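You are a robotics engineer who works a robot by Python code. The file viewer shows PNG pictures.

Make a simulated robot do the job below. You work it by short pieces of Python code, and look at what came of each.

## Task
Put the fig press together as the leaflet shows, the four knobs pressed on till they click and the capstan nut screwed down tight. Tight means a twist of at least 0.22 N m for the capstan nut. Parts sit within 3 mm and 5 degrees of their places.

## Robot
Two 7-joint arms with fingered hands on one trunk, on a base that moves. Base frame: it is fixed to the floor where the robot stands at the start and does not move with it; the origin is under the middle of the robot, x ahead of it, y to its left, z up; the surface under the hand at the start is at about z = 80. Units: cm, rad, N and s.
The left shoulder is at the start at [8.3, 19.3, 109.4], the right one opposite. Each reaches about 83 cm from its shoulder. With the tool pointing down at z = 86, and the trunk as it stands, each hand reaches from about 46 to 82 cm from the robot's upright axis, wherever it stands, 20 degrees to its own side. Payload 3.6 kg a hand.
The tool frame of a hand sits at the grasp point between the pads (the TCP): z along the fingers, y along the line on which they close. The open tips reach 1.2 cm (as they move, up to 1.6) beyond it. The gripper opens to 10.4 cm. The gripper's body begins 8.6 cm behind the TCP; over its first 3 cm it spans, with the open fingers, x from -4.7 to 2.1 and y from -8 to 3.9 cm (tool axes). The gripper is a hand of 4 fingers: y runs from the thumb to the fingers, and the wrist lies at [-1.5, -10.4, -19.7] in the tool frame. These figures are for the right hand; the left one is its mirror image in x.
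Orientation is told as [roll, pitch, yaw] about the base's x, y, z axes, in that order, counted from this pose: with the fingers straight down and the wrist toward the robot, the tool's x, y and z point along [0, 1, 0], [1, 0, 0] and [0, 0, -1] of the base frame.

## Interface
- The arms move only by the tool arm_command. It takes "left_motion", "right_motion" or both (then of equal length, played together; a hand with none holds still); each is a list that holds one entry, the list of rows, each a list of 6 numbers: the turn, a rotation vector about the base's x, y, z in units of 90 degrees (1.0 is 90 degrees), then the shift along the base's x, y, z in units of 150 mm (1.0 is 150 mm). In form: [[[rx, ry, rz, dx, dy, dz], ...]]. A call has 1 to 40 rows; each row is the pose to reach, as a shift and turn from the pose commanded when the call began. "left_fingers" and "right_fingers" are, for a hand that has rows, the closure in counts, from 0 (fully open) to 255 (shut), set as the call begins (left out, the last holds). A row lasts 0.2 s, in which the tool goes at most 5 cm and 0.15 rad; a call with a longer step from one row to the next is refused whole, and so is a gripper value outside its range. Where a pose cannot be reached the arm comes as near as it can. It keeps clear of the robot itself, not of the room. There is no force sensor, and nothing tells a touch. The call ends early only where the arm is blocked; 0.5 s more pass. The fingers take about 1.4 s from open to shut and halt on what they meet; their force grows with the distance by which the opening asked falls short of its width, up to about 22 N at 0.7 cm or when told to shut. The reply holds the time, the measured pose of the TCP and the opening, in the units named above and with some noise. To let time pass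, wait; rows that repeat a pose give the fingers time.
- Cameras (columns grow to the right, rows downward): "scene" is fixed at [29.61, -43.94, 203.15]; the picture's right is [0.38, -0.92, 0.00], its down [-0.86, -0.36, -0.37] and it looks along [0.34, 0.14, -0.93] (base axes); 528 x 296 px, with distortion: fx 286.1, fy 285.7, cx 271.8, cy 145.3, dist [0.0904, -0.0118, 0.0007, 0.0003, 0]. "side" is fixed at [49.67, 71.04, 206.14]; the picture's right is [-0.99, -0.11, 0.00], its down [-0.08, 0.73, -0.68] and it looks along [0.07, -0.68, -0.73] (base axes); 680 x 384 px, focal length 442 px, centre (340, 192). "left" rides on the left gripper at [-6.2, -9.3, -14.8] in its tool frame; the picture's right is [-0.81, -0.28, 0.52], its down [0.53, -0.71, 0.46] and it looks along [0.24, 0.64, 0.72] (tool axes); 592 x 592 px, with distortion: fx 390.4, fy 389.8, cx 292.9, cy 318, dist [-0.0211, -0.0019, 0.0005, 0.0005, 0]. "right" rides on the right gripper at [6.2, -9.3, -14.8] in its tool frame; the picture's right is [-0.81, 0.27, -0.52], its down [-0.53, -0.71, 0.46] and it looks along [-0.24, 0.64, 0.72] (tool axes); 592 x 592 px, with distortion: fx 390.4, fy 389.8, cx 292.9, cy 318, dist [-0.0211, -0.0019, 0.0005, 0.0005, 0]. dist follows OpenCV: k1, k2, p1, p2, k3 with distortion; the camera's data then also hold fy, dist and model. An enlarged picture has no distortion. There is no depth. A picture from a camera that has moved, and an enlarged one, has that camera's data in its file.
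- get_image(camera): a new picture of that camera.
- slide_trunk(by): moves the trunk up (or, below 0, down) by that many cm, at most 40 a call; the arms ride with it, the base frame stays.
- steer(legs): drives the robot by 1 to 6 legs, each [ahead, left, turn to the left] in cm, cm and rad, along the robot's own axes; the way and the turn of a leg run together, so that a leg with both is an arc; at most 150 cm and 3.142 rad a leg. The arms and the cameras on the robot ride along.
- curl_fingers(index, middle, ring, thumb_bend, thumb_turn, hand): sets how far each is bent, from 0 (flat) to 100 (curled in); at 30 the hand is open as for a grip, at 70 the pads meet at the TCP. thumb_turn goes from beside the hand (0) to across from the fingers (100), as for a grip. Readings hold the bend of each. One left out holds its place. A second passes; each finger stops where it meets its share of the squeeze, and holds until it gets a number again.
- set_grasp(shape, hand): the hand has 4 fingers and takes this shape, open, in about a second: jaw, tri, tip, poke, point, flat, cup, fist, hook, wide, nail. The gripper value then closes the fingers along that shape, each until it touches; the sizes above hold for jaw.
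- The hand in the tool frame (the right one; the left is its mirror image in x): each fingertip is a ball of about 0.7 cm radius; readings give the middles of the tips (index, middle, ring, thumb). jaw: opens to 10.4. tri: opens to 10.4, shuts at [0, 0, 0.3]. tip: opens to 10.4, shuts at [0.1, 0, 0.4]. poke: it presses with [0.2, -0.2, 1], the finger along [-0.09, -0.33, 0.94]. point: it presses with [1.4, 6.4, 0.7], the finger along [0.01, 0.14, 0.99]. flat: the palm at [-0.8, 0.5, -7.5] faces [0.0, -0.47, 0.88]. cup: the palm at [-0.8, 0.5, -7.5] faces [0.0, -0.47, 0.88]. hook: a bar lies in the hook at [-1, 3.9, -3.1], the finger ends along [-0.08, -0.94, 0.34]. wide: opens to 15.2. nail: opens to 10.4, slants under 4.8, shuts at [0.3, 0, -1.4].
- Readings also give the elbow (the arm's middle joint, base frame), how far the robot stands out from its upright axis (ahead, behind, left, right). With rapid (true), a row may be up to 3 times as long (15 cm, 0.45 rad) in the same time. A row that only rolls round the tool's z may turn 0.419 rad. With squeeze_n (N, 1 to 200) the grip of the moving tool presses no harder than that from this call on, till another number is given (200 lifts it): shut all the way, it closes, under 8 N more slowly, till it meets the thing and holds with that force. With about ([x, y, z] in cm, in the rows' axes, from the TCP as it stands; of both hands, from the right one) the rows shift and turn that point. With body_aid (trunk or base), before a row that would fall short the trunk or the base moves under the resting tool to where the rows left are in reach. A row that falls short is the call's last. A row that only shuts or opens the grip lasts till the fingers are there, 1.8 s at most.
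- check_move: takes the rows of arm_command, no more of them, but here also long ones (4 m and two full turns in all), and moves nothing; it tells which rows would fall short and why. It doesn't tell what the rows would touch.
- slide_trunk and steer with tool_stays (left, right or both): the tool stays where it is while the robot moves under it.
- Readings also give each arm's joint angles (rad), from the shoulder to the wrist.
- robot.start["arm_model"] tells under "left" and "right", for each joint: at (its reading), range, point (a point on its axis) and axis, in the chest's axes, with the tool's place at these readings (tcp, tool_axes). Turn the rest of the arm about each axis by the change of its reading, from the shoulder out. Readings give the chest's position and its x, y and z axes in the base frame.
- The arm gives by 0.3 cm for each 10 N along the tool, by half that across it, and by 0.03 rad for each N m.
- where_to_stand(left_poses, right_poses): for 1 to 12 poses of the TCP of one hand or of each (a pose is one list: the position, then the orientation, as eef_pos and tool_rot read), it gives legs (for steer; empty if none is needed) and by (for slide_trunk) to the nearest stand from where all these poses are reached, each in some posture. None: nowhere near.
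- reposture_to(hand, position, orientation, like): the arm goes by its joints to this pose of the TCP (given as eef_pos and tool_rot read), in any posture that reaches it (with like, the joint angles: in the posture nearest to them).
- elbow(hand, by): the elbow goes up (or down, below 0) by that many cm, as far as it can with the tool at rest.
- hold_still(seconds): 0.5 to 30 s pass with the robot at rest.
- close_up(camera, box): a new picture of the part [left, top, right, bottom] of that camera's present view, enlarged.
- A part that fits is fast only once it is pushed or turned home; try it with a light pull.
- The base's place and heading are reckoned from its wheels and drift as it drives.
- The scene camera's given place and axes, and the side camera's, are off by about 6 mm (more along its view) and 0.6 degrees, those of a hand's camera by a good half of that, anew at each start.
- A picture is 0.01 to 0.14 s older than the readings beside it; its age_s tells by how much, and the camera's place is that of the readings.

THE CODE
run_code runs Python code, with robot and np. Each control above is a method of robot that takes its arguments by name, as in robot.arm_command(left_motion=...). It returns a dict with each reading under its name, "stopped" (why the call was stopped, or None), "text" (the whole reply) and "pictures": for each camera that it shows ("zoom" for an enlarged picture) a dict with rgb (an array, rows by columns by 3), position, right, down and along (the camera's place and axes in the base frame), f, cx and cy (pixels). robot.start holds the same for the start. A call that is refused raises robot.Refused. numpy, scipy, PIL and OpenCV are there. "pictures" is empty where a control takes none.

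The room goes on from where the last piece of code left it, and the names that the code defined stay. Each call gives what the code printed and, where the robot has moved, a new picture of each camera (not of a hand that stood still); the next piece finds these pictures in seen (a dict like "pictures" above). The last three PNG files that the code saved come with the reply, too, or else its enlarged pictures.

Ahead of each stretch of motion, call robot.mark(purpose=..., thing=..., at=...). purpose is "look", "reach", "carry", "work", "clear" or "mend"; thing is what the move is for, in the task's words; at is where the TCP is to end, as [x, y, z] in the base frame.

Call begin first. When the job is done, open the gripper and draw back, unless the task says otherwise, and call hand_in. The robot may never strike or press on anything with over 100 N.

Request:
begin()

```text
The code runs in /workdir/runs/start0.
time_s: 0.0
left_eef_pos: [55.81, 6.99, 110.87]
left_tool_rot: [0.0, 0.0, 0.002]
left_width: 10.37
left_shape: jaw
left_bend: [30.0, 30.0, 30.0, 30.0, 97.0]
left_fingertips: [[-0.62, 5.75, 0.34], [1.12, 5.89, 0.4], [2.82, 5.99, -0.02], [-0.01, -5.86, 0.17]]
left_joint angles: [2.154, 0.386, -0.855, 1.7, 0.983, -2.011, 0.96]
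left_elbow: [37.99, 29.04, 111.54]
right_eef_pos: [42.38, -39.91, 111.57]
right_tool_rot: [0.001, -0.001, 0.0]
right_width: 10.38
right_shape: jaw
right_bend: [30.0, 30.0, 30.0, 30.0, 97.0]
right_fingertips: [[0.7, 5.78, 0.34], [-1.07, 5.88, 0.39], [-2.73, 5.85, -0.08], [-0.07, -5.85, 0.19]]
right_joint angles: [0.613, 1.656, 0.658, 1.929, 1.655, -1.592, 0.41]
right_elbow: [10.53, -50.16, 113.59]
trunk travel left (down, up): [-32.5, 21.1]
robot x, y, heading: [0.32, -0.0, 0.001]
stands out: [63.4, 27.9, 36.4, 56.6]
chest position: [6.67, -0.02, 110.4]
chest axes: [[0.8388, 0.0, -0.5444], [0.0, 1.0, 0.0], [0.5444, 0.0, 0.8388]]
at 0 s; pictures: scene, right, left, side
```

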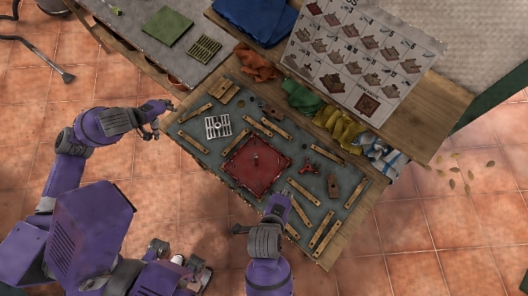

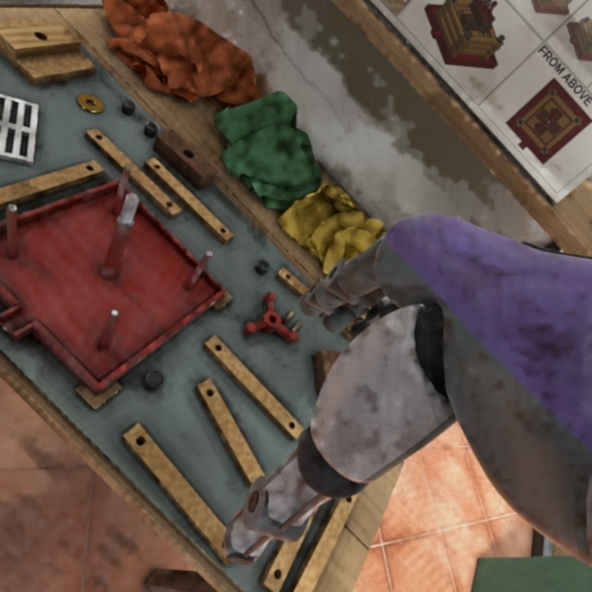

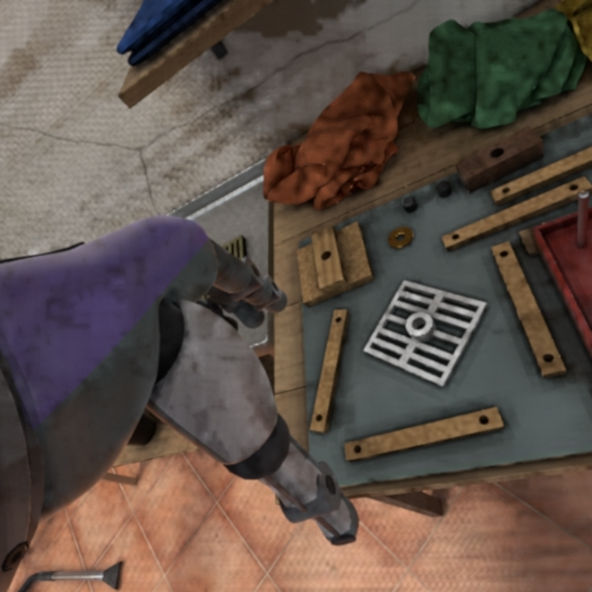

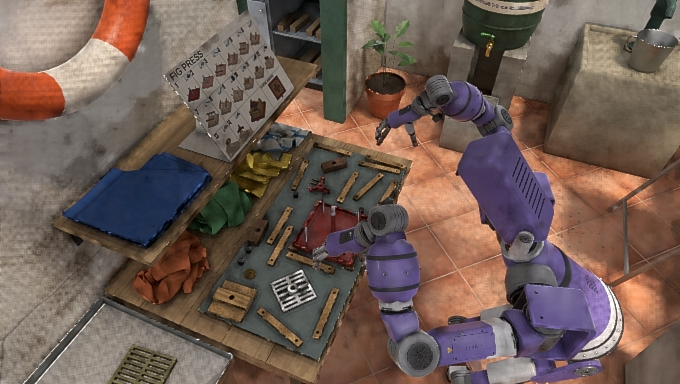

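```python
import numpy as np, cv2
from PIL import Image
print(robot.start.keys())
for k,v in robot.start['pictures'].items():
    print(k,{a:b for a,b in v.items() if a!='rgb'})
r=robot.close_up(camera='scene',box=[275,0,455,135])
print(r['text'])
print({a:b for a,b in r['pictures']['zoom'].items() if a!='rgb'}, r['pictures']['zoom']['rgb'].shape)
print(robot.start['arm_model'])
```

```text
dict_keys(['stopped', 'text', 'time_s', 'left_eef_pos', 'left_tool_rot', 'left_width', 'left_shape', 'left_bend', 'left_fingertips', 'left_joint angles', 'left_elbow', 'right_eef_pos', 'right_tool_rot', 'right_width', 'right_shape', 'right_bend', 'right_fingertips', 'right_joint angles', 'right_elbow', 'trunk travel left (down, up)', 'robot x, y, heading', 'stands out', 'chest position', 'chest axes', 'pictures', 'arm_model'])
scene {'position': array([ 29.61, -43.94, 203.15]), 'right': array([ 0.3817, -0.9243,  0.    ]), 'down': array([-0.8603, -0.3553, -0.3655]), 'along': array([ 0.3378,  0.1395, -0.9308]), 'f': 286.1, 'cx': 271.8, 'cy': 145.3, 'fy': 285.7, 'dist': array([ 0.0904, -0.0118,  0.0007,  0.0003,  0.    ]), 'model': 'radial', 'age_s': 0.029}
right {'position': array([ 33.19, -33.62, 126.2 ]), 'right': array([ 0.2726, -0.8105,  0.5184]), 'down': array([-0.7134, -0.5318, -0.4563]), 'along': array([ 0.6455, -0.2454, -0.7232]), 'f': 390.4, 'cx': 292.9, 'cy': 318.0, 'fy': 389.8, 'dist': array([-0.0211, -0.0019,  0.0005,  0.0005,  0.    ]), 'model': 'radial', 'age_s': 0.029}
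left {'position': array([ 46.37,   0.57, 125.51]), 'right': array([-0.2753, -0.8101, -0.5177]), 'down': array([-0.7131,  0.5332, -0.4552]), 'along': array([ 0.6447,  0.2439, -0.7244]), 'f': 390.4, 'cx': 292.9, 'cy': 318.0, 'fy': 389.8, 'dist': array([-0.0211, -0.0019,  0.0005,  0.0005,  0.    ]), 'model': 'radial', 'age_s': 0.04}
side {'position': array([ 49.67,  71.04, 206.14]), 'right': array([-0.9944, -0.1056,  0.    ]), 'down': array([-0.0775,  0.7298, -0.6793]), 'along': array([ 0.0717, -0.6755, -0.7339]), 'f': 442.1, 'cx': 340.0, 'cy': 192.0, 'age_s': 0.044}
2.24 times; it has an f, cx and cy of its own
{'position': array([ 29.61, -43.94, 203.15]), 'right': array([ 0.3817, -0.9243,  0.    ]), 'down': array([-0.8603, -0.3553, -0.3655]), 'along': array([ 0.3378,  0.1395, -0.9308]), 'f': 639.9, 'cx': 62.2, 'cy': 318.6, 'age_s': 0.029} (296, 528, 3)
{'left': {'at': [2.15391, 0.38607, -0.85539, 1.69925, 0.98332, -2.0101, 0.96045], 'range': [[-1.15192, 2.96706], [-0.40143, 2.56563], [-2.56563, 2.56563], [0.03491, 2.51327], [-2.86234, 2.86234], [-2.00713, 2.00713], [-3.00197, 3.00197]], 'point': [[2.0, 12.46, 0.0], [2.0, 19.26, 0.0], [9.24, 22.78, 4.77], [25.77, 28.97, 17.97], [25.91, 22.96, 25.54], [21.56, 8.44, 37.94], [26.73, 8.44, 36.05]], 'axis': [[0.0, -1.0, 0.0], [-0.5506, 0.0, 0.8348], [-0.7733, -0.3765, -0.5101], [0.6218, -0.6077, -0.4941], [0.222, 0.7417, -0.633], [-0.2805, -0.5731, -0.77], [-0.9396, 0.0, 0.3423]], 'slides': [False, False, False, False, False, False, False], 'tcp': [41.06, 6.94, 27.08], 'tool_axes': [[-0.0001, 1.0, -0.0001], [0.8388, 0.0001, 0.5444], [0.5444, 0.0, -0.8388]]}, 'right': {'at': [0.61348, 1.65719, 0.65886, 1.92859, 1.65422, -1.59174, 0.40998], 'range': [[-1.15192, 2.96706], [-0.40143, 2.56563], [-2.56563, 2.56563], [0.03491, 2.51327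], [-2.86234, 2.86234], [-2.00713, 2.00713], [-3.00197, 3.00197]], 'point': [[2.0, -12.46, 0.0], [2.0, -19.26, 0.0], [1.54, -28.59, 0.66], [1.31, -50.19, 4.98], [4.19, -49.19, 14.16], [9.95, -41.38, 31.17], [15.12, -41.38, 29.29]], 'axis': [[0.0, -1.0, 0.0], [-0.8177, 0.0, -0.5757], [-0.0497, -0.9963, 0.0705], [-0.9541, 0.0682, 0.2917], [0.2941, 0.3984, 0.8688], [0.1363, -0.9172, 0.3745], [0.9396, -0.0001, -0.3422]], 'slides': [False, False, False, False, False, False, False], 'tcp': [29.45, -39.89, 20.31], 'tool_axes': [[0.0002, 1.0, 0.0001], [0.8388, -0.0002, 0.5445], [0.5445, 0.0, -0.8388]]}}
at 0 s; pictures: 002_zoom.png
```

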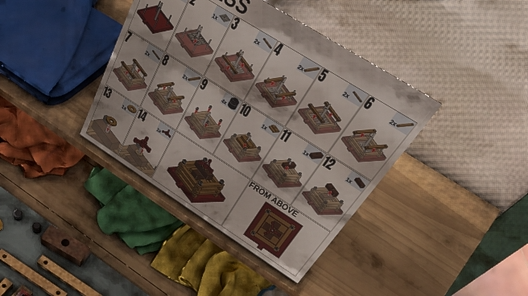

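```python
import os
def zoom(cam,box):
    r=robot.close_up(camera=cam,box=box)
    return r['pictures']['zoom']
def save(name,rgb,scale=1):
    im=Image.fromarray(np.ascontiguousarray(rgb).astype(np.uint8))
    if scale!=1: im=im.resize((int(im.width*scale),int(im.height*scale)),Image.LANCZOS)
    im.save(name)
def mosaic(cam,box,W,H,z=6,ov=0.8):
    # stitch zoomed pictures to a pinhole picture with f = z*f0
    p0=robot.get_image(camera=cam)['pictures'][cam]
    F=p0['f']*z
    tw,th=W/z,H/z
    xs=np.arange(box[0],box[2]-tw*(1-ov),tw*ov); ys=np.arange(box[1],box[3]-th*(1-ov),th*ov)
    tiles=[]
    for y in ys:
        for x in xs:
            x_=min(x,W-tw); y_=min(y,H-th)
            tiles.append(zoom(cam,[float(x_),float(y_),float(x_+tw),float(y_+th)]))
    us=[];vs=[]
    for t in tiles:
        h,w=t['rgb'].shape[:2]
        us+= [(0-t['cx'])/t['f']*F,(w-t['cx'])/t['f']*F]; vs+=[(0-t['cy'])/t['f']*F,(h-t['cy'])/t['f']*F]
    cx=-np.floor(min(us)); cy=-np.floor(min(vs)); OW=int(max(us)+cx); OH=int(max(vs)+cy)
    acc=np.zeros((OH,OW,3),np.float32); wt=np.zeros((OH,OW),np.float32)
    for t in tiles:
        h,w=t['rgb'].shape[:2]
        s=F/t['f']
        M=np.array([[s,0,cx-s*t['cx']+0.5*s-0.5],[0,s,cy-s*t['cy']+0.5*s-0.5]])
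        ww=np.outer(np.minimum(np.arange(h)+1,h-np.arange(h)),np.minimum(np.arange(w)+1,w-np.arange(w))).astype(np.float32)
        wi=cv2.warpAffine(ww,M,(OW,OH))
        acc+=cv2.warpAffine(t['rgb'].astype(np.float32),M,(OW,OH),flags=cv2.INTER_CUBIC,borderMode=cv2.BORDER_REPLICATE)*wi[...,None]; wt+=wi
    out=dict(tiles[0]); out['rgb']=np.clip(acc/np.maximum(wt,1e-6)[...,None],0,255).astype(np.uint8); out['f']=F; out['cx']=cx; out['cy']=cy
    return out
lf=mosaic('scene',[275,0,455,135],528,296)
print(lf['rgb'].shape)
save('leaf.png',lf['rgb'])
```

```text
(991, 1327, 3)
at 0 s; pictures: leaf.png
```

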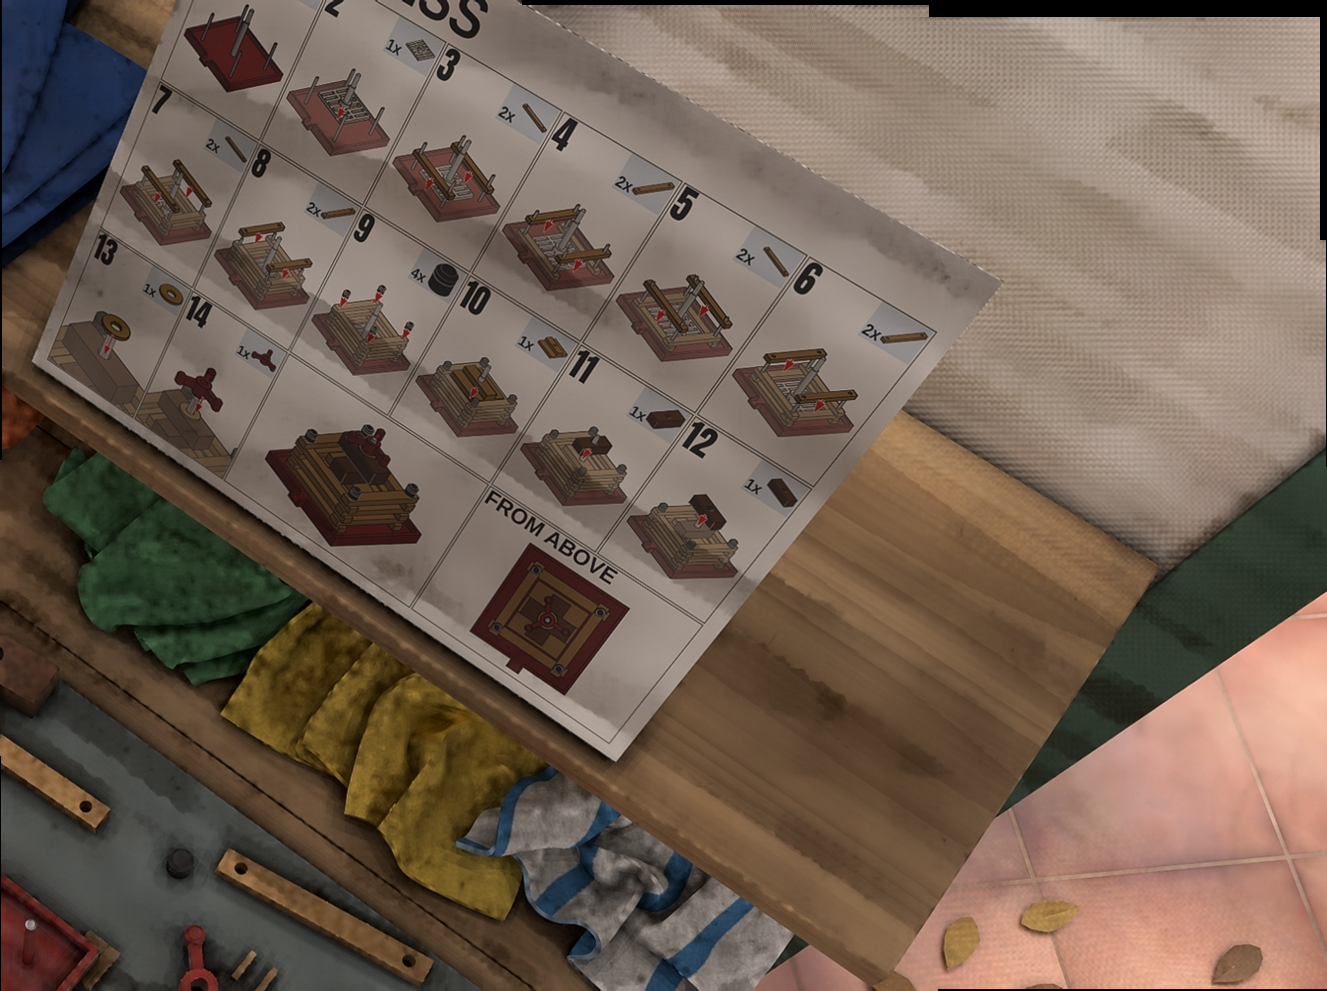

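```python
src=np.float32([[158,83],[808,258],[703,623],[50,353]])
# grid corners: row2 top-left(158,83); use known: cell grid 6 cols x 3 rows
src=np.float32([[158,83],[811,487],[615,744],[50,353]])
dst=np.float32([[0,400],[2400,400],[2400,1300],[0,1300]])+30
Hm=cv2.getPerspectiveTransform(src,dst)
rect=cv2.warpPerspective(lf['rgb'],Hm,(2480,1360),flags=cv2.INTER_CUBIC)
rect=np.clip(rect.astype(float)*1.5,0,255).astype(np.uint8)
save('r1.png',rect[:900,:1260]);save('r2.png',rect[:900,1220:]);save('r3.png',rect[800:,:],0.8)
```

```text
at 0 s; pictures: r1.png, r2.png, r3.png
```

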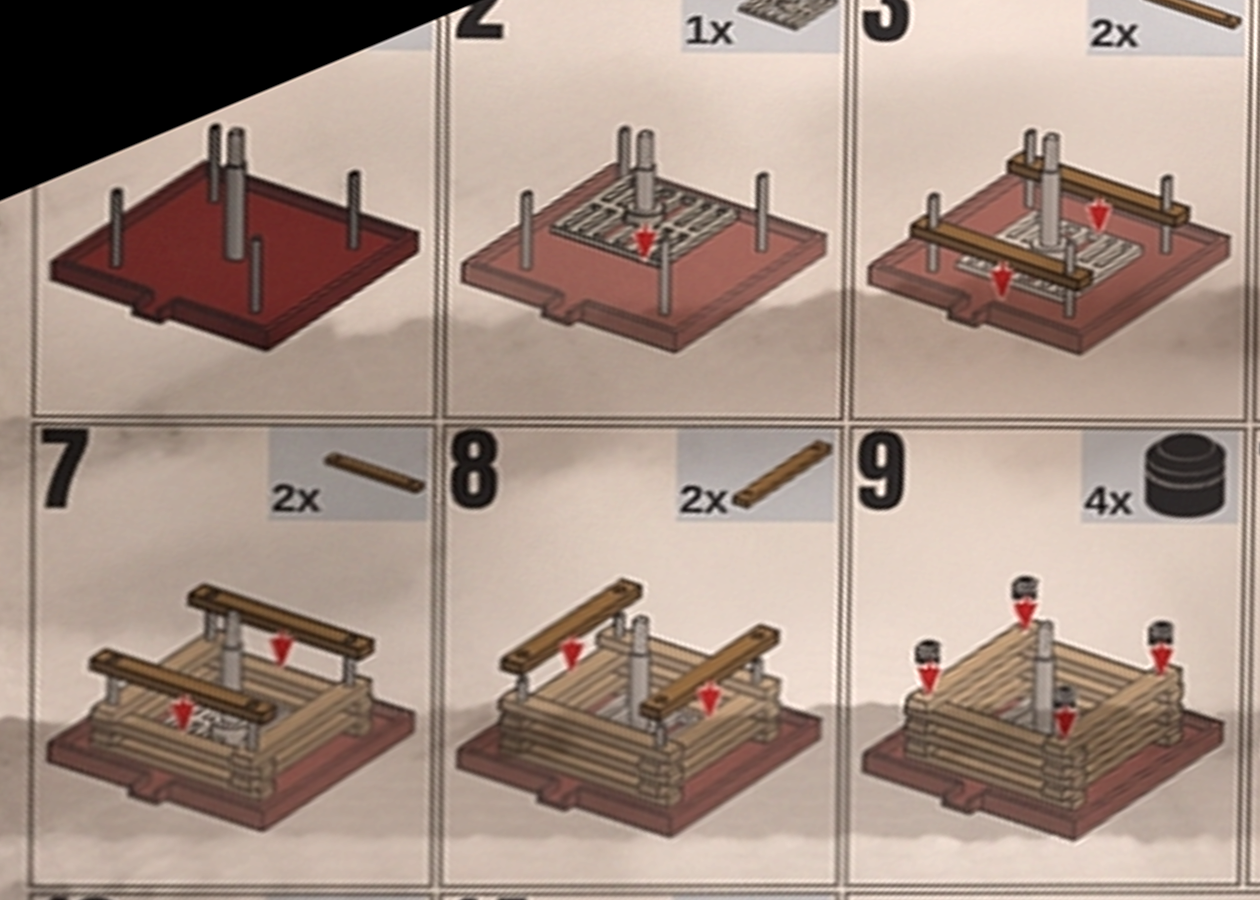

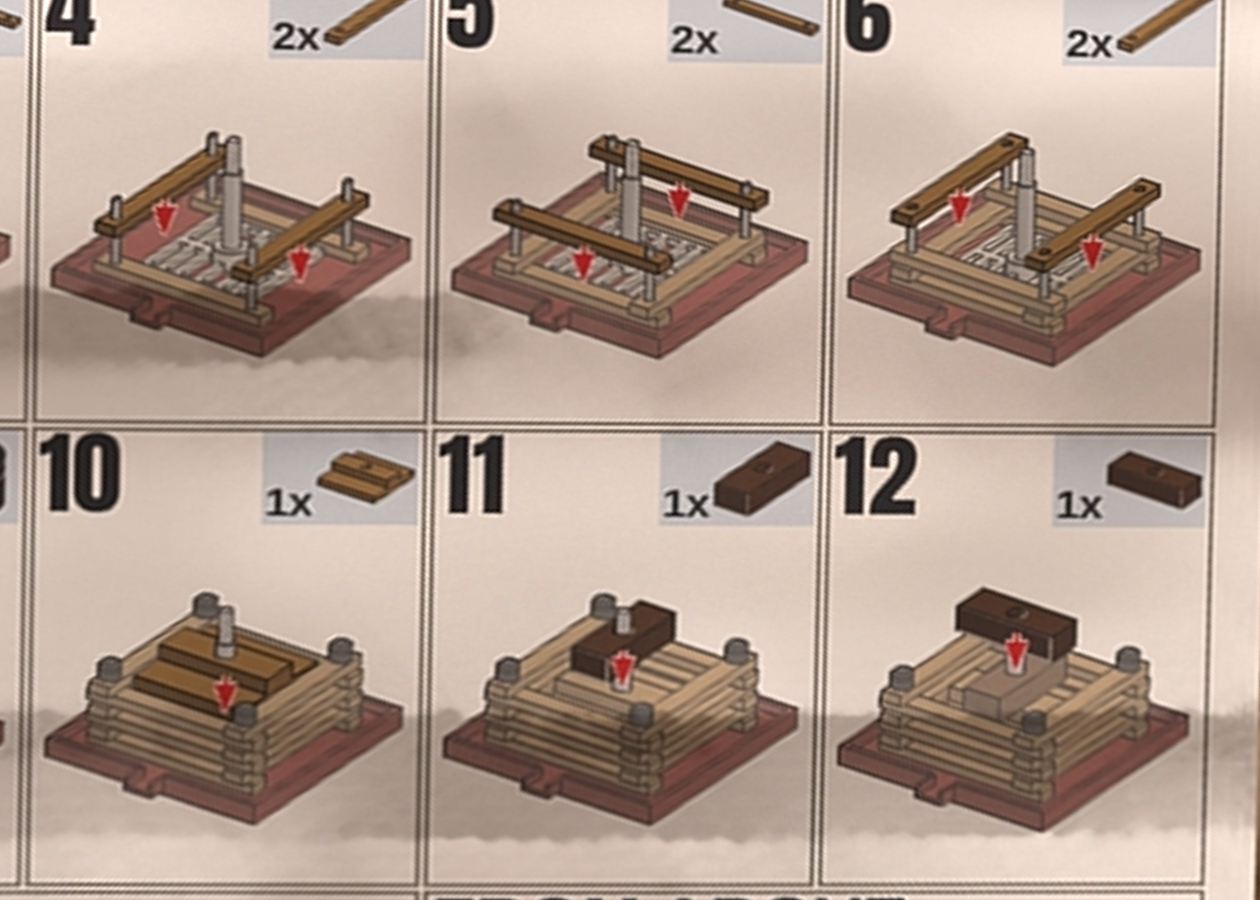

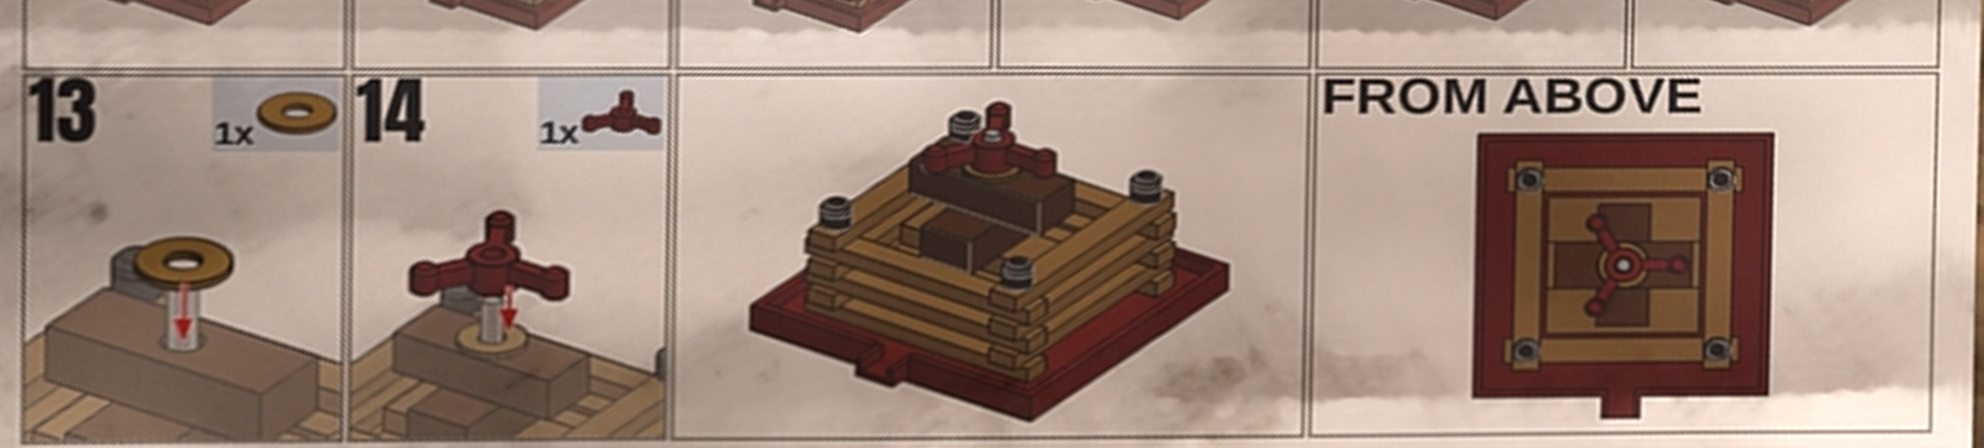

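```python
def zoomW(cam): return {'scene':(528,296),'side':(680,384),'left':(592,592),'right':(592,592)}[cam]
def mos(cam,box,z=6):
    W,H=zoomW(cam); return mosaic(cam,box,W,H,z)
S0=mos('scene',[160,65,390,275])
D0=mos('side',[195,135,415,370])
save('a.png',S0['rgb']);save('b.png',D0['rgb'])
print(S0['rgb'].shape,D0['rgb'].shape)
```

```text
(1368, 1764, 3) (1494, 1769, 3)
at 0 s; pictures: a.png, b.png
```

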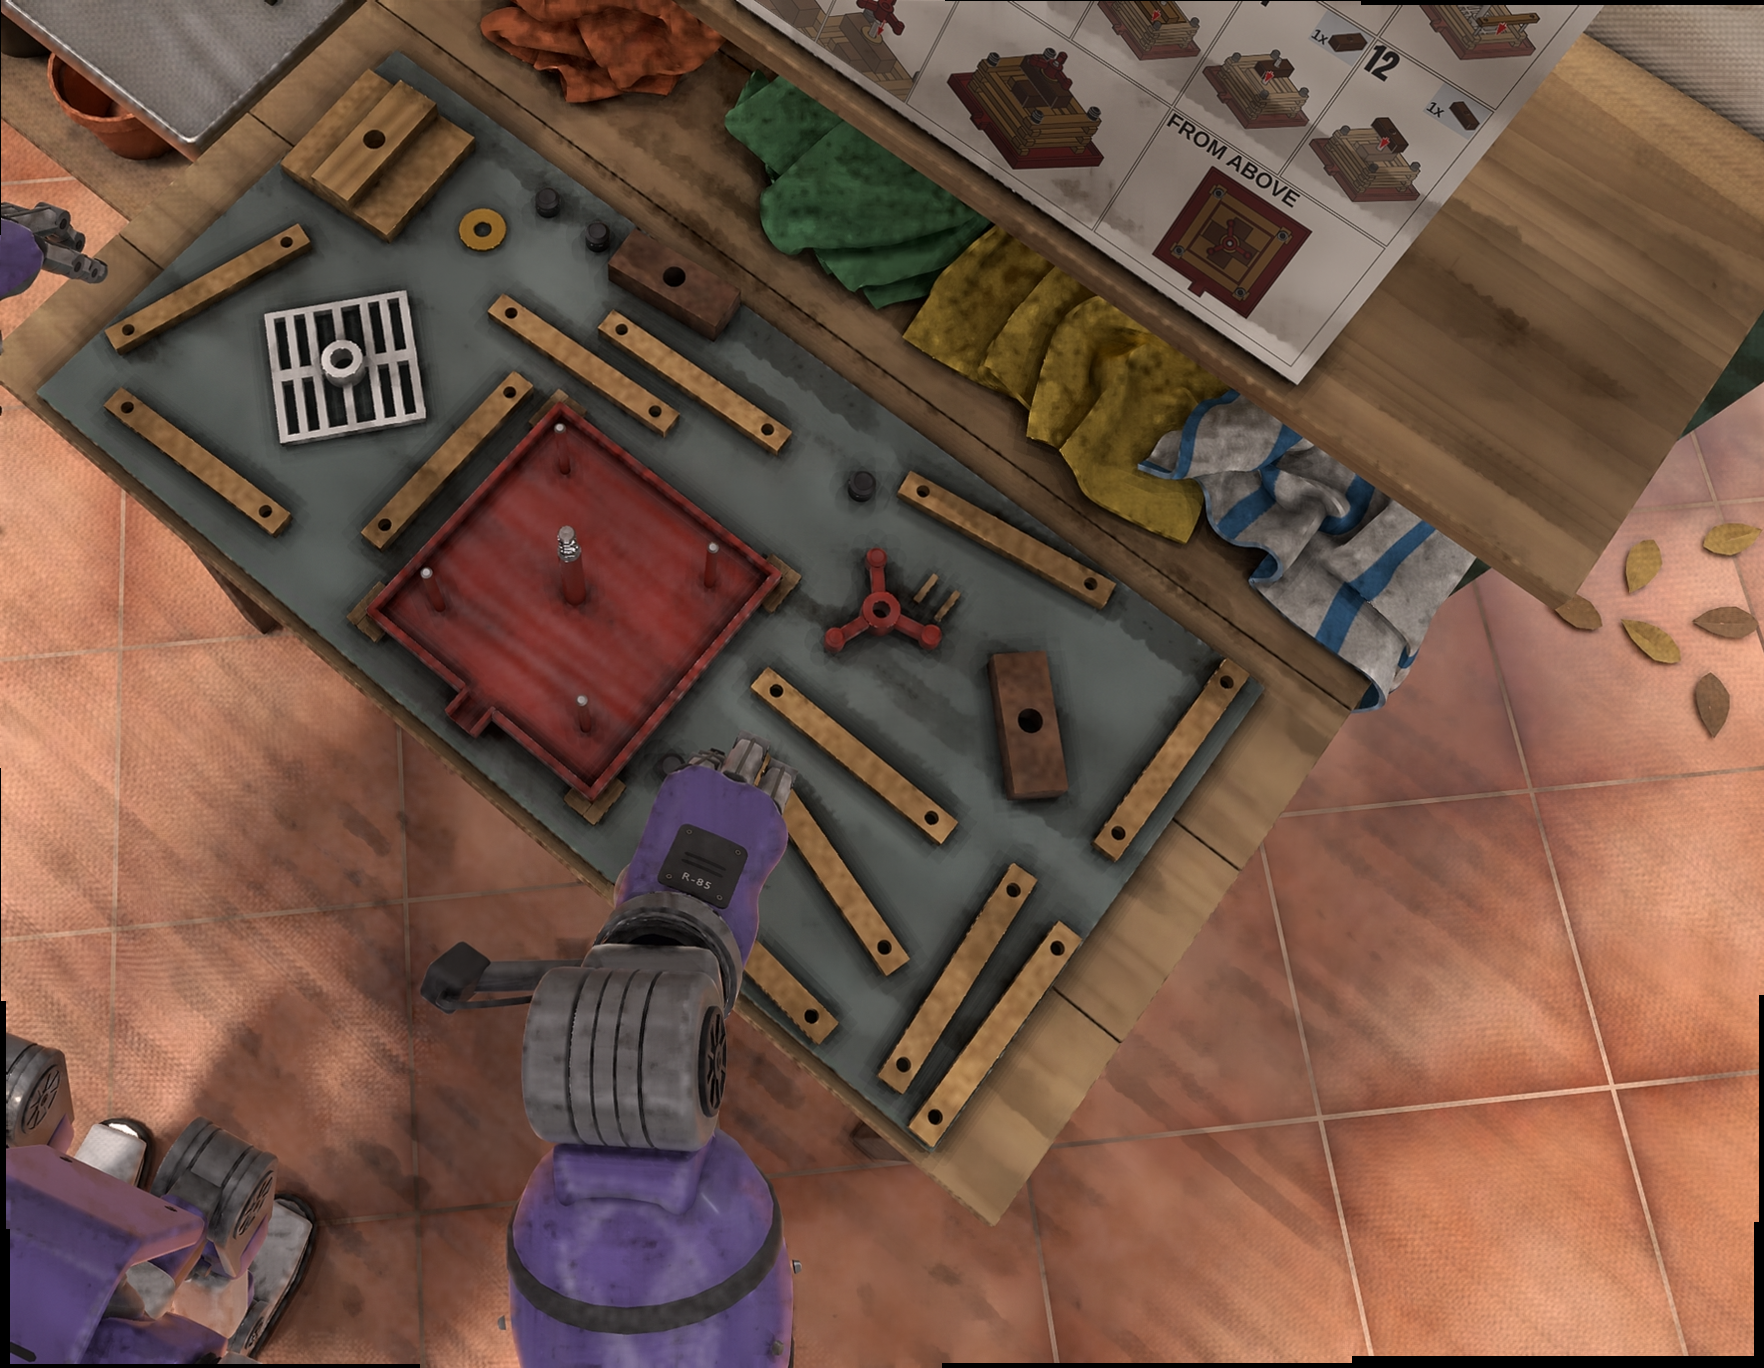

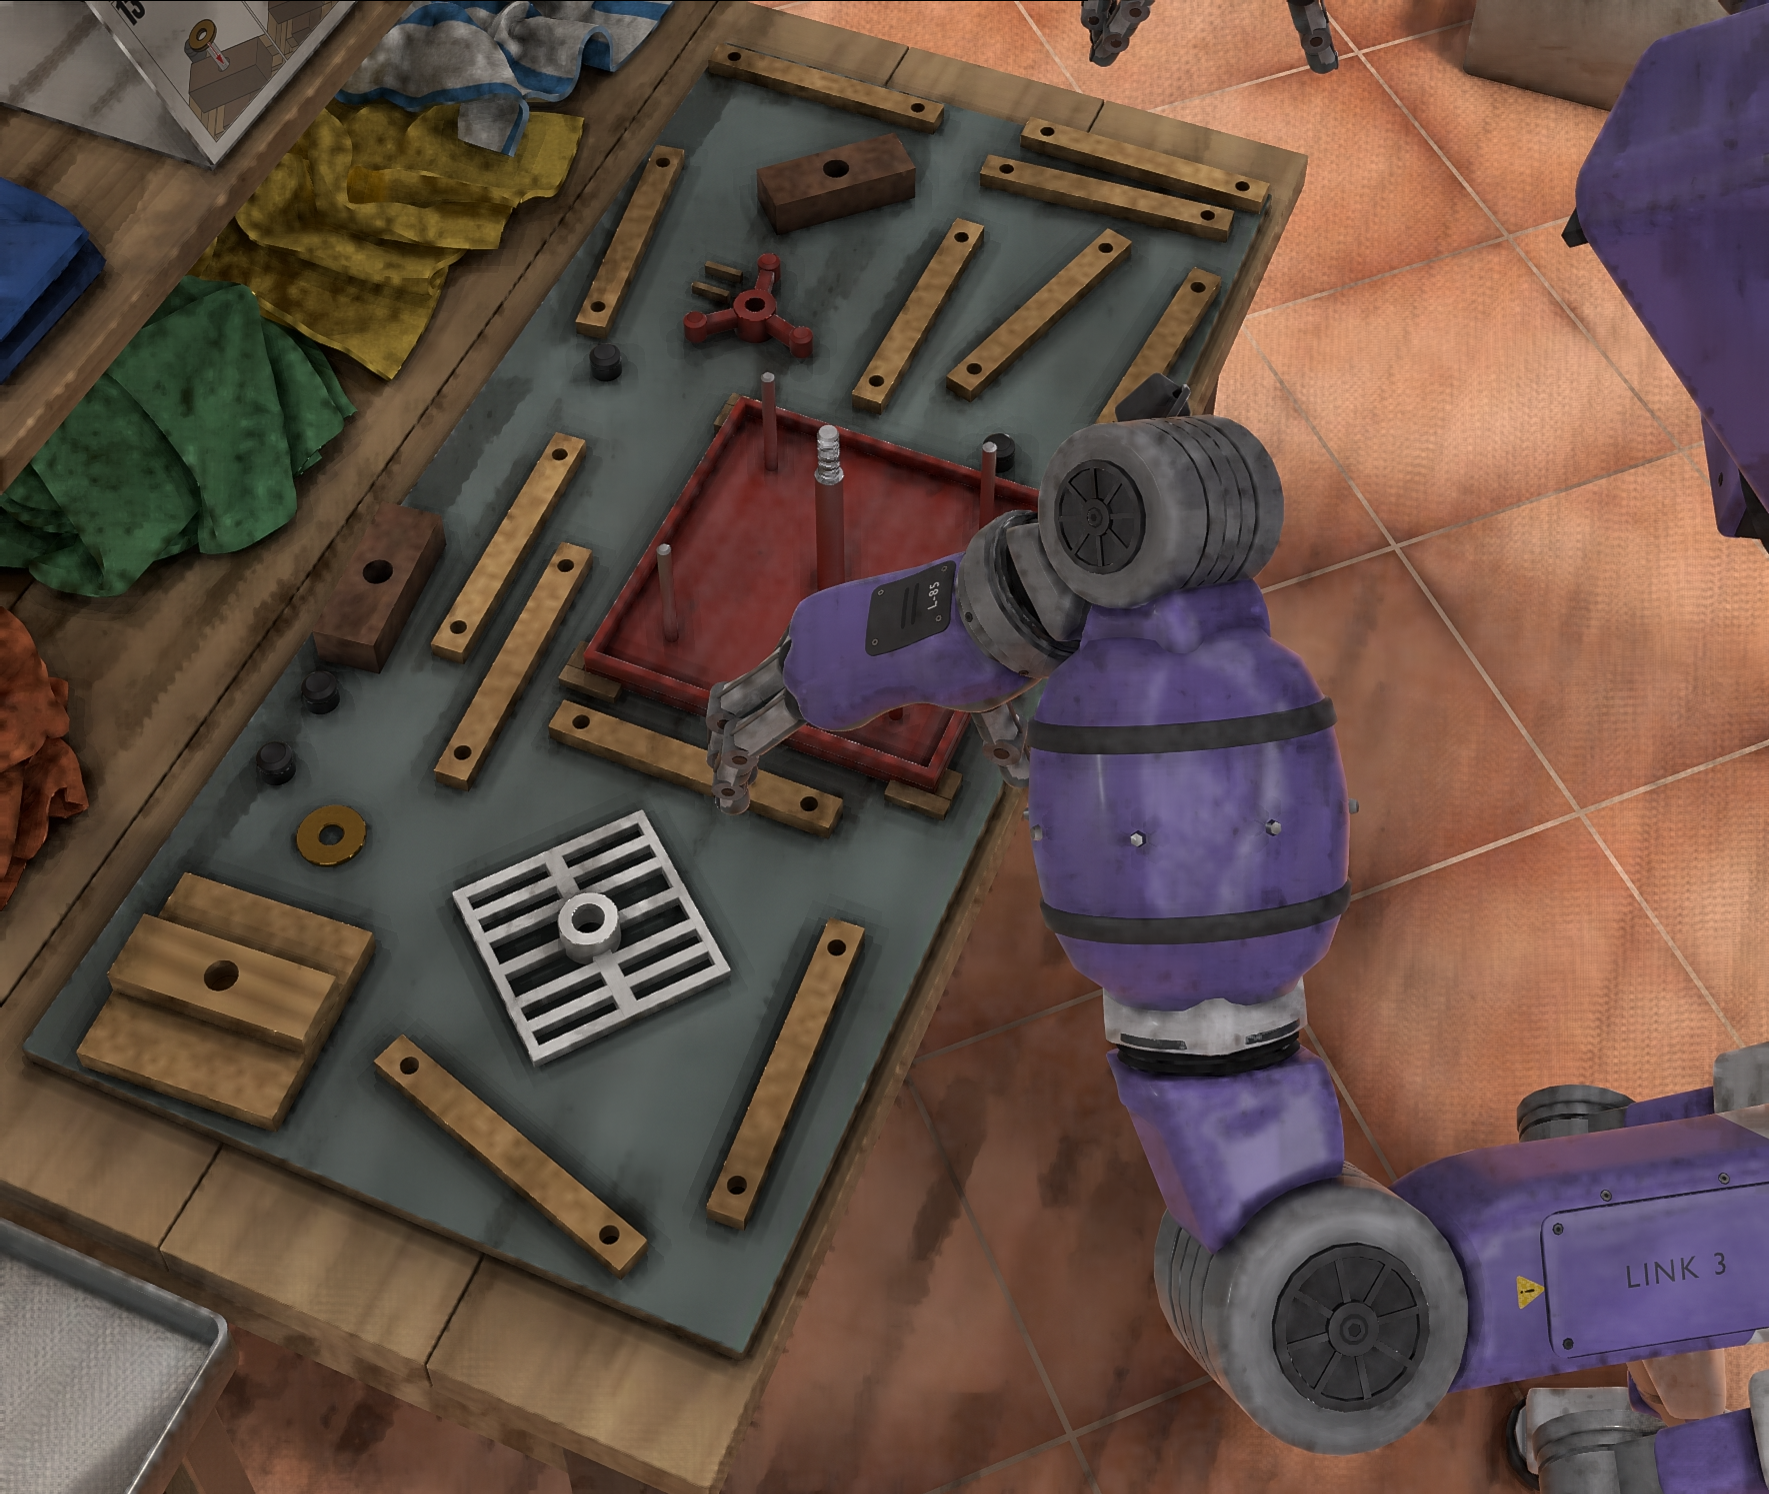

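```python
R0=mos('right',[0,0,420,592],z=3)
L0=mos('left',[280,110,592,500],z=3)
save('a.png',R0['rgb']);save('b.png',L0['rgb'])
print(R0['rgb'].shape,L0['rgb'].shape)
```

```text
(1834, 1591, 3) (1485, 961, 3)
at 0 s; pictures: a.png, b.png
```

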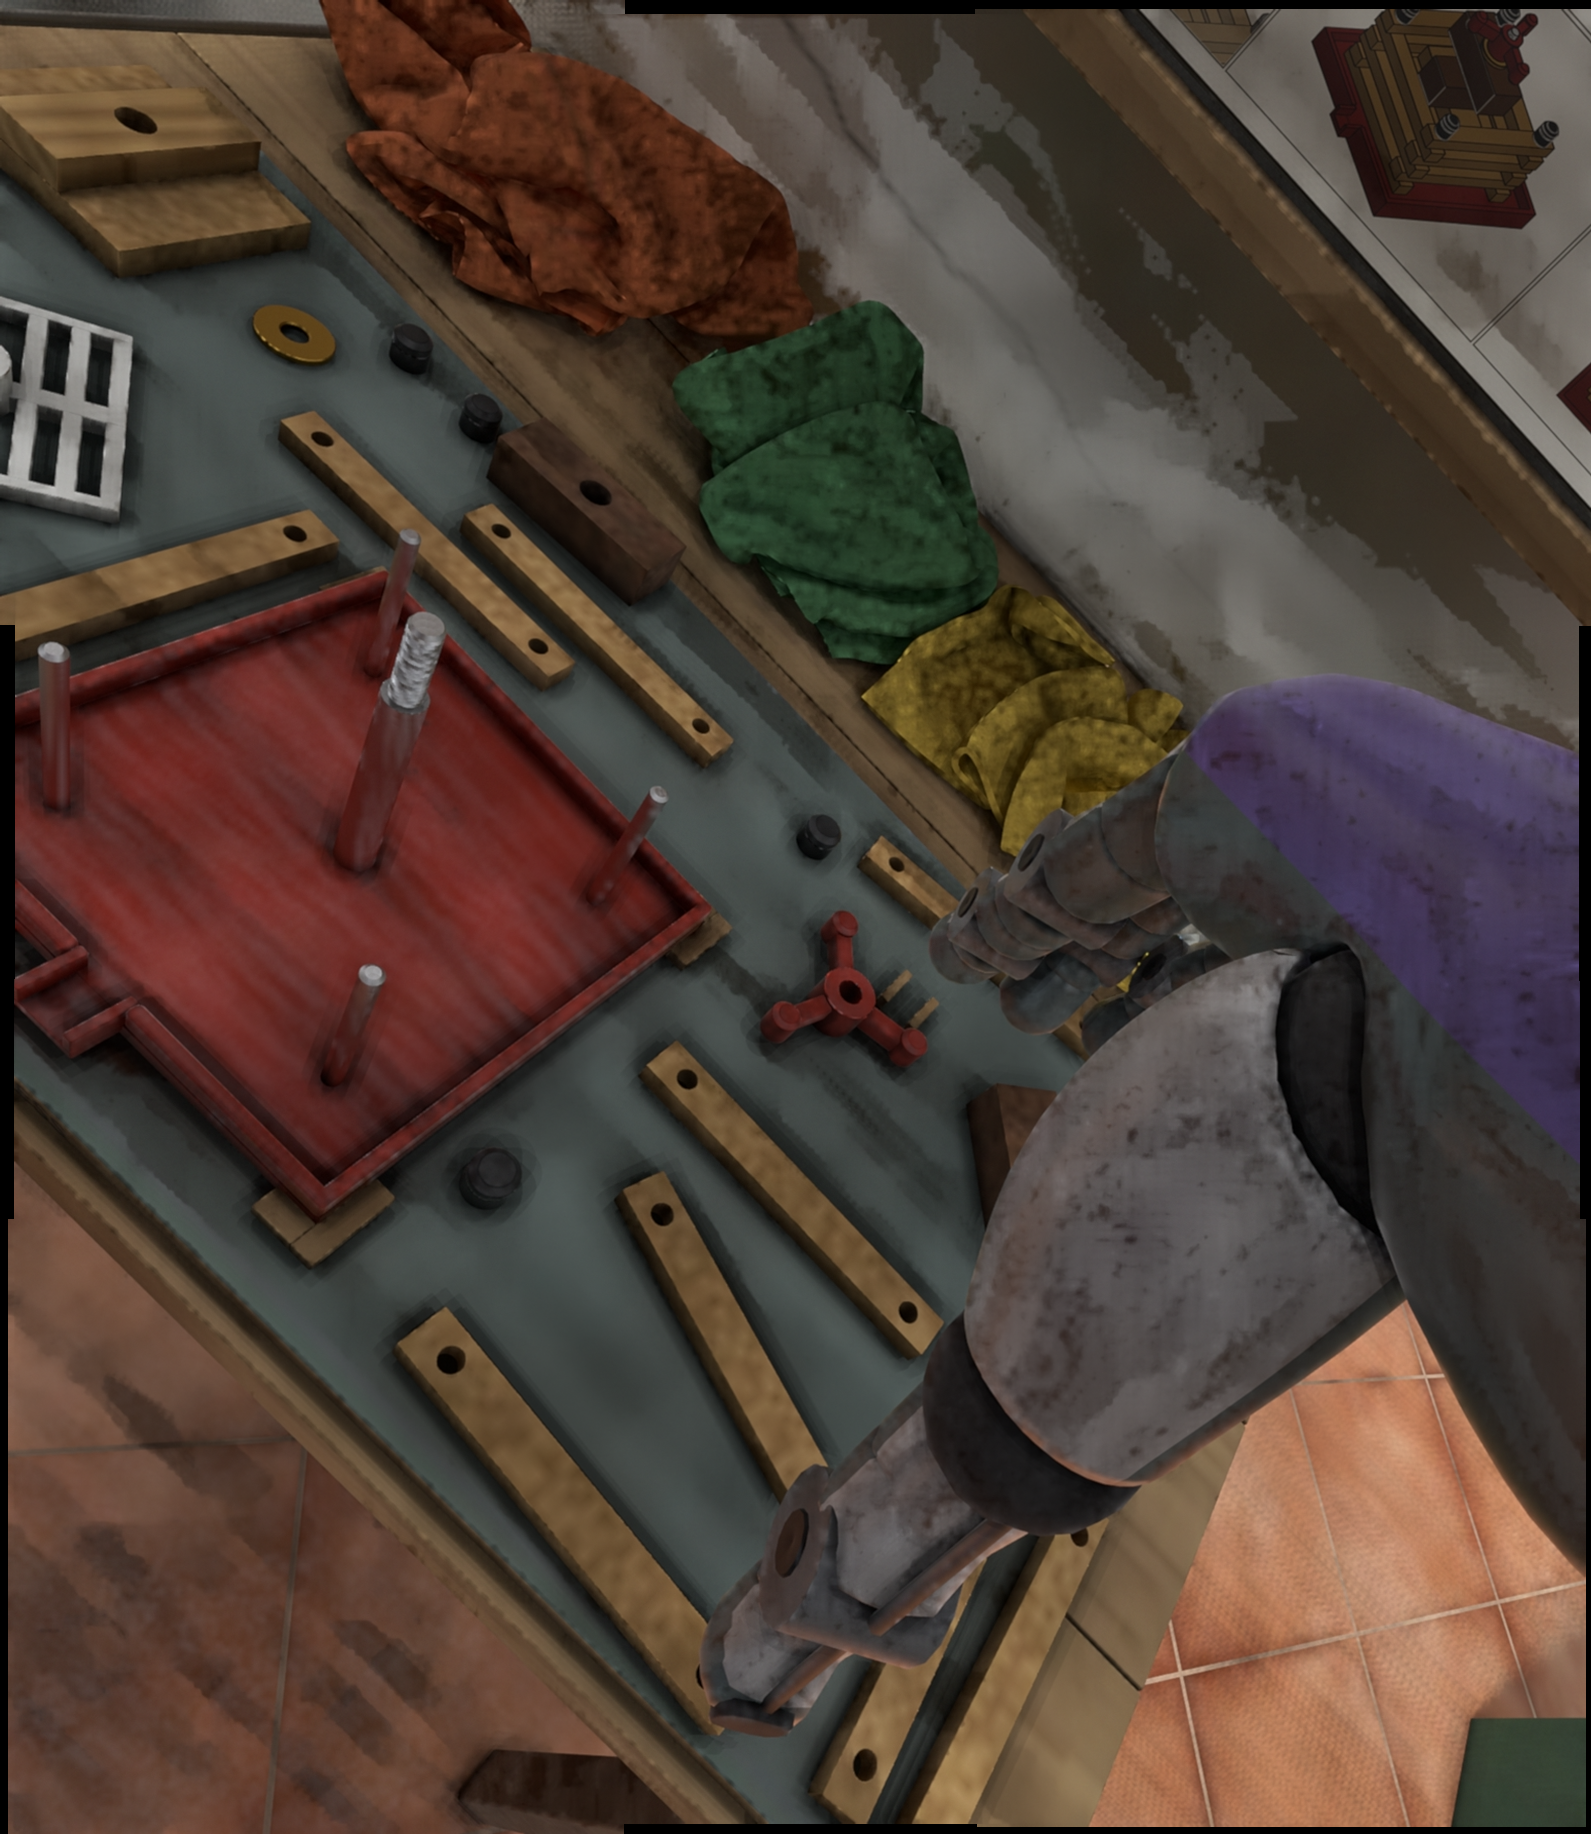

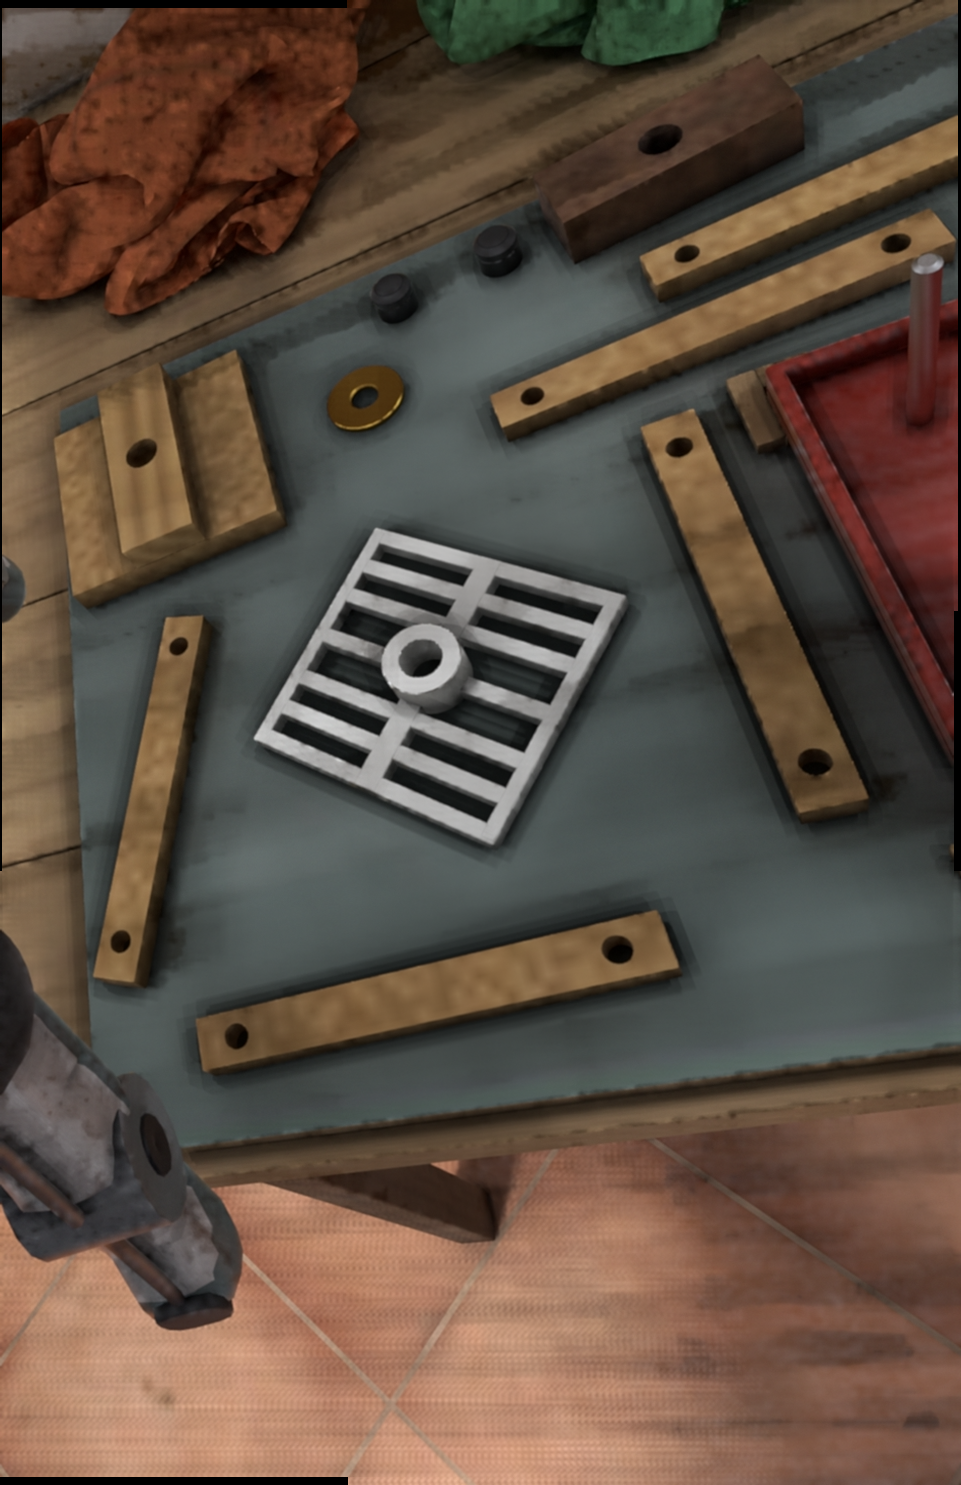

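```python
from scipy.spatial.transform import Rotation as Rot
from scipy.optimize import least_squares
from scipy import ndimage as ndi
np.set_printoptions(precision=3,suppress=True,linewidth=160)
def hole_center(img,uv,rad=16,dark=True,frac=0.5,dbg=None):
    # ellipse fit to the rim of a dark hole
    g=img['rgb'].astype(float)[...,0] if img['rgb'].ndim==3 else img['rgb']
    g=ndi.gaussian_filter(g[max(0,int(uv[1])-3*rad):int(uv[1])+3*rad,max(0,int(uv[0])-3*rad):int(uv[0])+3*rad],0.6)
    o=np.array([max(0,int(uv[0])-3*rad),max(0,int(uv[1])-3*rad)])
    c=np.array(uv,float)-o
    for it in range(3):
        pts=[]
        rs=np.arange(0,rad,0.25)
        for a in np.linspace(0,2*np.pi,48,endpoint=False):
            d=np.array([np.cos(a),np.sin(a)])
            P=c[None]+rs[:,None]*d
            v=ndi.map_coordinates(g,[P[:,1],P[:,0]],order=1)
            dv=ndi.gaussian_filter1d(v,2.5,order=1)
            if not dark: dv=-dv
            dv[:8]=0
            i=np.argmax(dv); pts.append(P[i])
        pts=np.array(pts,np.float32); keep=np.ones(len(pts),bool)
        for k in range(4):
            e=cv2.fitEllipse(pts[keep]); (ex,ey),(a,b),th=e
            t=np.radians(th); Rm=np.array([[np.cos(t),np.sin(t)],[-np.sin(t),np.cos(t)]])
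            q=(pts-[ex,ey])@Rm.T; res=(np.hypot(q[:,0]/(a/2),q[:,1]/(b/2))-1)*(a+b)/4
            keep=np.abs(res)<max(0.5,np.percentile(np.abs(res),75))
        c=np.array([ex,ey])
    return c+o,(a,b,th),np.std(res[keep])
obs0={'scene':{'A0':(287,241),'A1':(128,330),'B0':(127,407),'B1':(265,511),'C0':(510,392),'C1':(384,524),'D0':(511,313),'D1':(655,411),'E0':(621,329),'E1':(767,429),'F0':(923,491),'F1':(1091,583),'G0':(776,690),'G1':(931,817),'H1':(884,947),'I1':(811,1016),'J0':(1013,889),'J1':(903,1065),'K0':(1057,947),'K1':(934,1116),'L0':(1226,681),'L1':(1118,833),'plate':(374,139),'blk1':(674,276),'blk2':(1030,720),'wash':(483,229),'grate':(341,358),'nut':(881,609)},
'side':{'A0':(409,1065),'A1':(609,1235),'B0':(737,1185),'B1':(836,947),'C0':(581,722),'C1':(809,804),'D0':(462,752),'D1':(566,565),'E0':(458,627),'E1':(559,454),'F0':(597,307),'F1':(663,162),'G0':(876,381),'G1':(961,237),'H0':(973,369),'H1':(1105,248),'I1':(1197,287),'J0':(1006,168),'J1':(1207,215),'K0':(1047,131),'K1':(1242,186),'L0':(734,57),'L1':(918,107),'plate':(221,975),'blk1':(377,571),'blk2':(835,169),'wash':(331,834),'grate':(588,916),'nut':(755,304)},
'right':{'C0':(295,533),'D0':(322,438),'D1':(538,646),'E0':(501,531),'E1':(701,726),'F0':(896,864),'G0':(687,1079),'G1':(908,1312),'H0':(661,1214),'I0':(451,1360),'J1':(865,1765),'plate':(136,120),'blk1':(595,492),'wash':(294,333),'nut':(850,992)},
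'left':{'A0':(178,646),'A1':(120,941),'B0':(236,1036),'B1':(618,949),'C0':(679,446),'C1':(815,762),'D0':(532,396),'D1':(896,243),'E0':(687,253),'plate':(142,453),'blk1':(660,139),'wash':(365,397),'grate':(421,658)}}
pins0={'scene':{'P1':(560,428),'P2':(713,548),'P3':(426,574),'P4':(582,700),'SP':(567,533)},
'side':{'P1':(664,549),'P2':(768,377),'P4':(989,447),'SP':(828,431)},
'right':{'P1':(409,537),'P2':(659,794),'P3':(53,651),'P4':(371,973),'SP':(426,624)},'left':{'P1':(927,264)}}
IM0={'scene':S0,'side':D0,'right':R0,'left':L0}
def crop(img,uv,h=30,s=5,marks=(),gain=1.0):
    x,y=int(round(uv[0])),int(round(uv[1]))
    P=np.pad(img['rgb'],((h,h),(h,h),(0,0)))
    c=P[y:y+2*h,x:x+2*h]
    if c.shape[:2]!=(2*h,2*h): c=np.zeros((2*h,2*h,3),np.uint8)
    c=cv2.resize(np.clip(c*gain,0,255).astype(np.uint8),None,fx=s,fy=s,interpolation=cv2.INTER_CUBIC)
    for m in marks:
        q=(np.array(m[:2])-[x-h,y-h]+0.5)*s-0.5
        cv2.drawMarker(c,(int(round(q[0])),int(round(q[1]))),(0,255,0),cv2.MARKER_CROSS,8,1)
    return c
def sheet(cs,n=8):
    h,w=cs[0].shape[:2]
    while len(cs)%n: cs=cs+[np.zeros_like(cs[0])]
    return np.vstack([np.hstack(cs[i:i+n]) for i in range(0,len(cs),n)])
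ref0={};cs=[]
for cam,o in obs0.items():
    ref0[cam]={}
    for k,uv in o.items():
        rad={'scene':12,'side':14,'right':20,'left':22}[cam]
        if len(k)>2: rad=int(rad*1.5)
        if k=='nut': rad=int(rad*0.65)
        c,e,sd=hole_center(IM0[cam],uv,rad)
        ref0[cam][k]=c
        cc=crop(IM0[cam],c,25,3,[c]); cv2.putText(cc,cam[:2]+k+' %.1f'%sd,(2,12),0,0.45,(255,255,255))
        cv2.ellipse(cc,((((c-np.round(c))+25.5)*3-0.5).tolist(),(e[0]*3,e[1]*3),e[2]),(0,255,255),1)
        cs.append(cc)
save('a.png',sheet(cs,11))
cs=[]
for cam,o in pins0.items():
    for k,uv in o.items():
        cc=crop(IM0[cam],uv,25,6,[uv]); cv2.putText(cc,cam[:2]+k,(2,12),0,0.45,(255,255,255)); cs.append(cc)
save('b.png',sheet(cs,5))
```

```text
at 0 s; pictures: a.png, b.png
```

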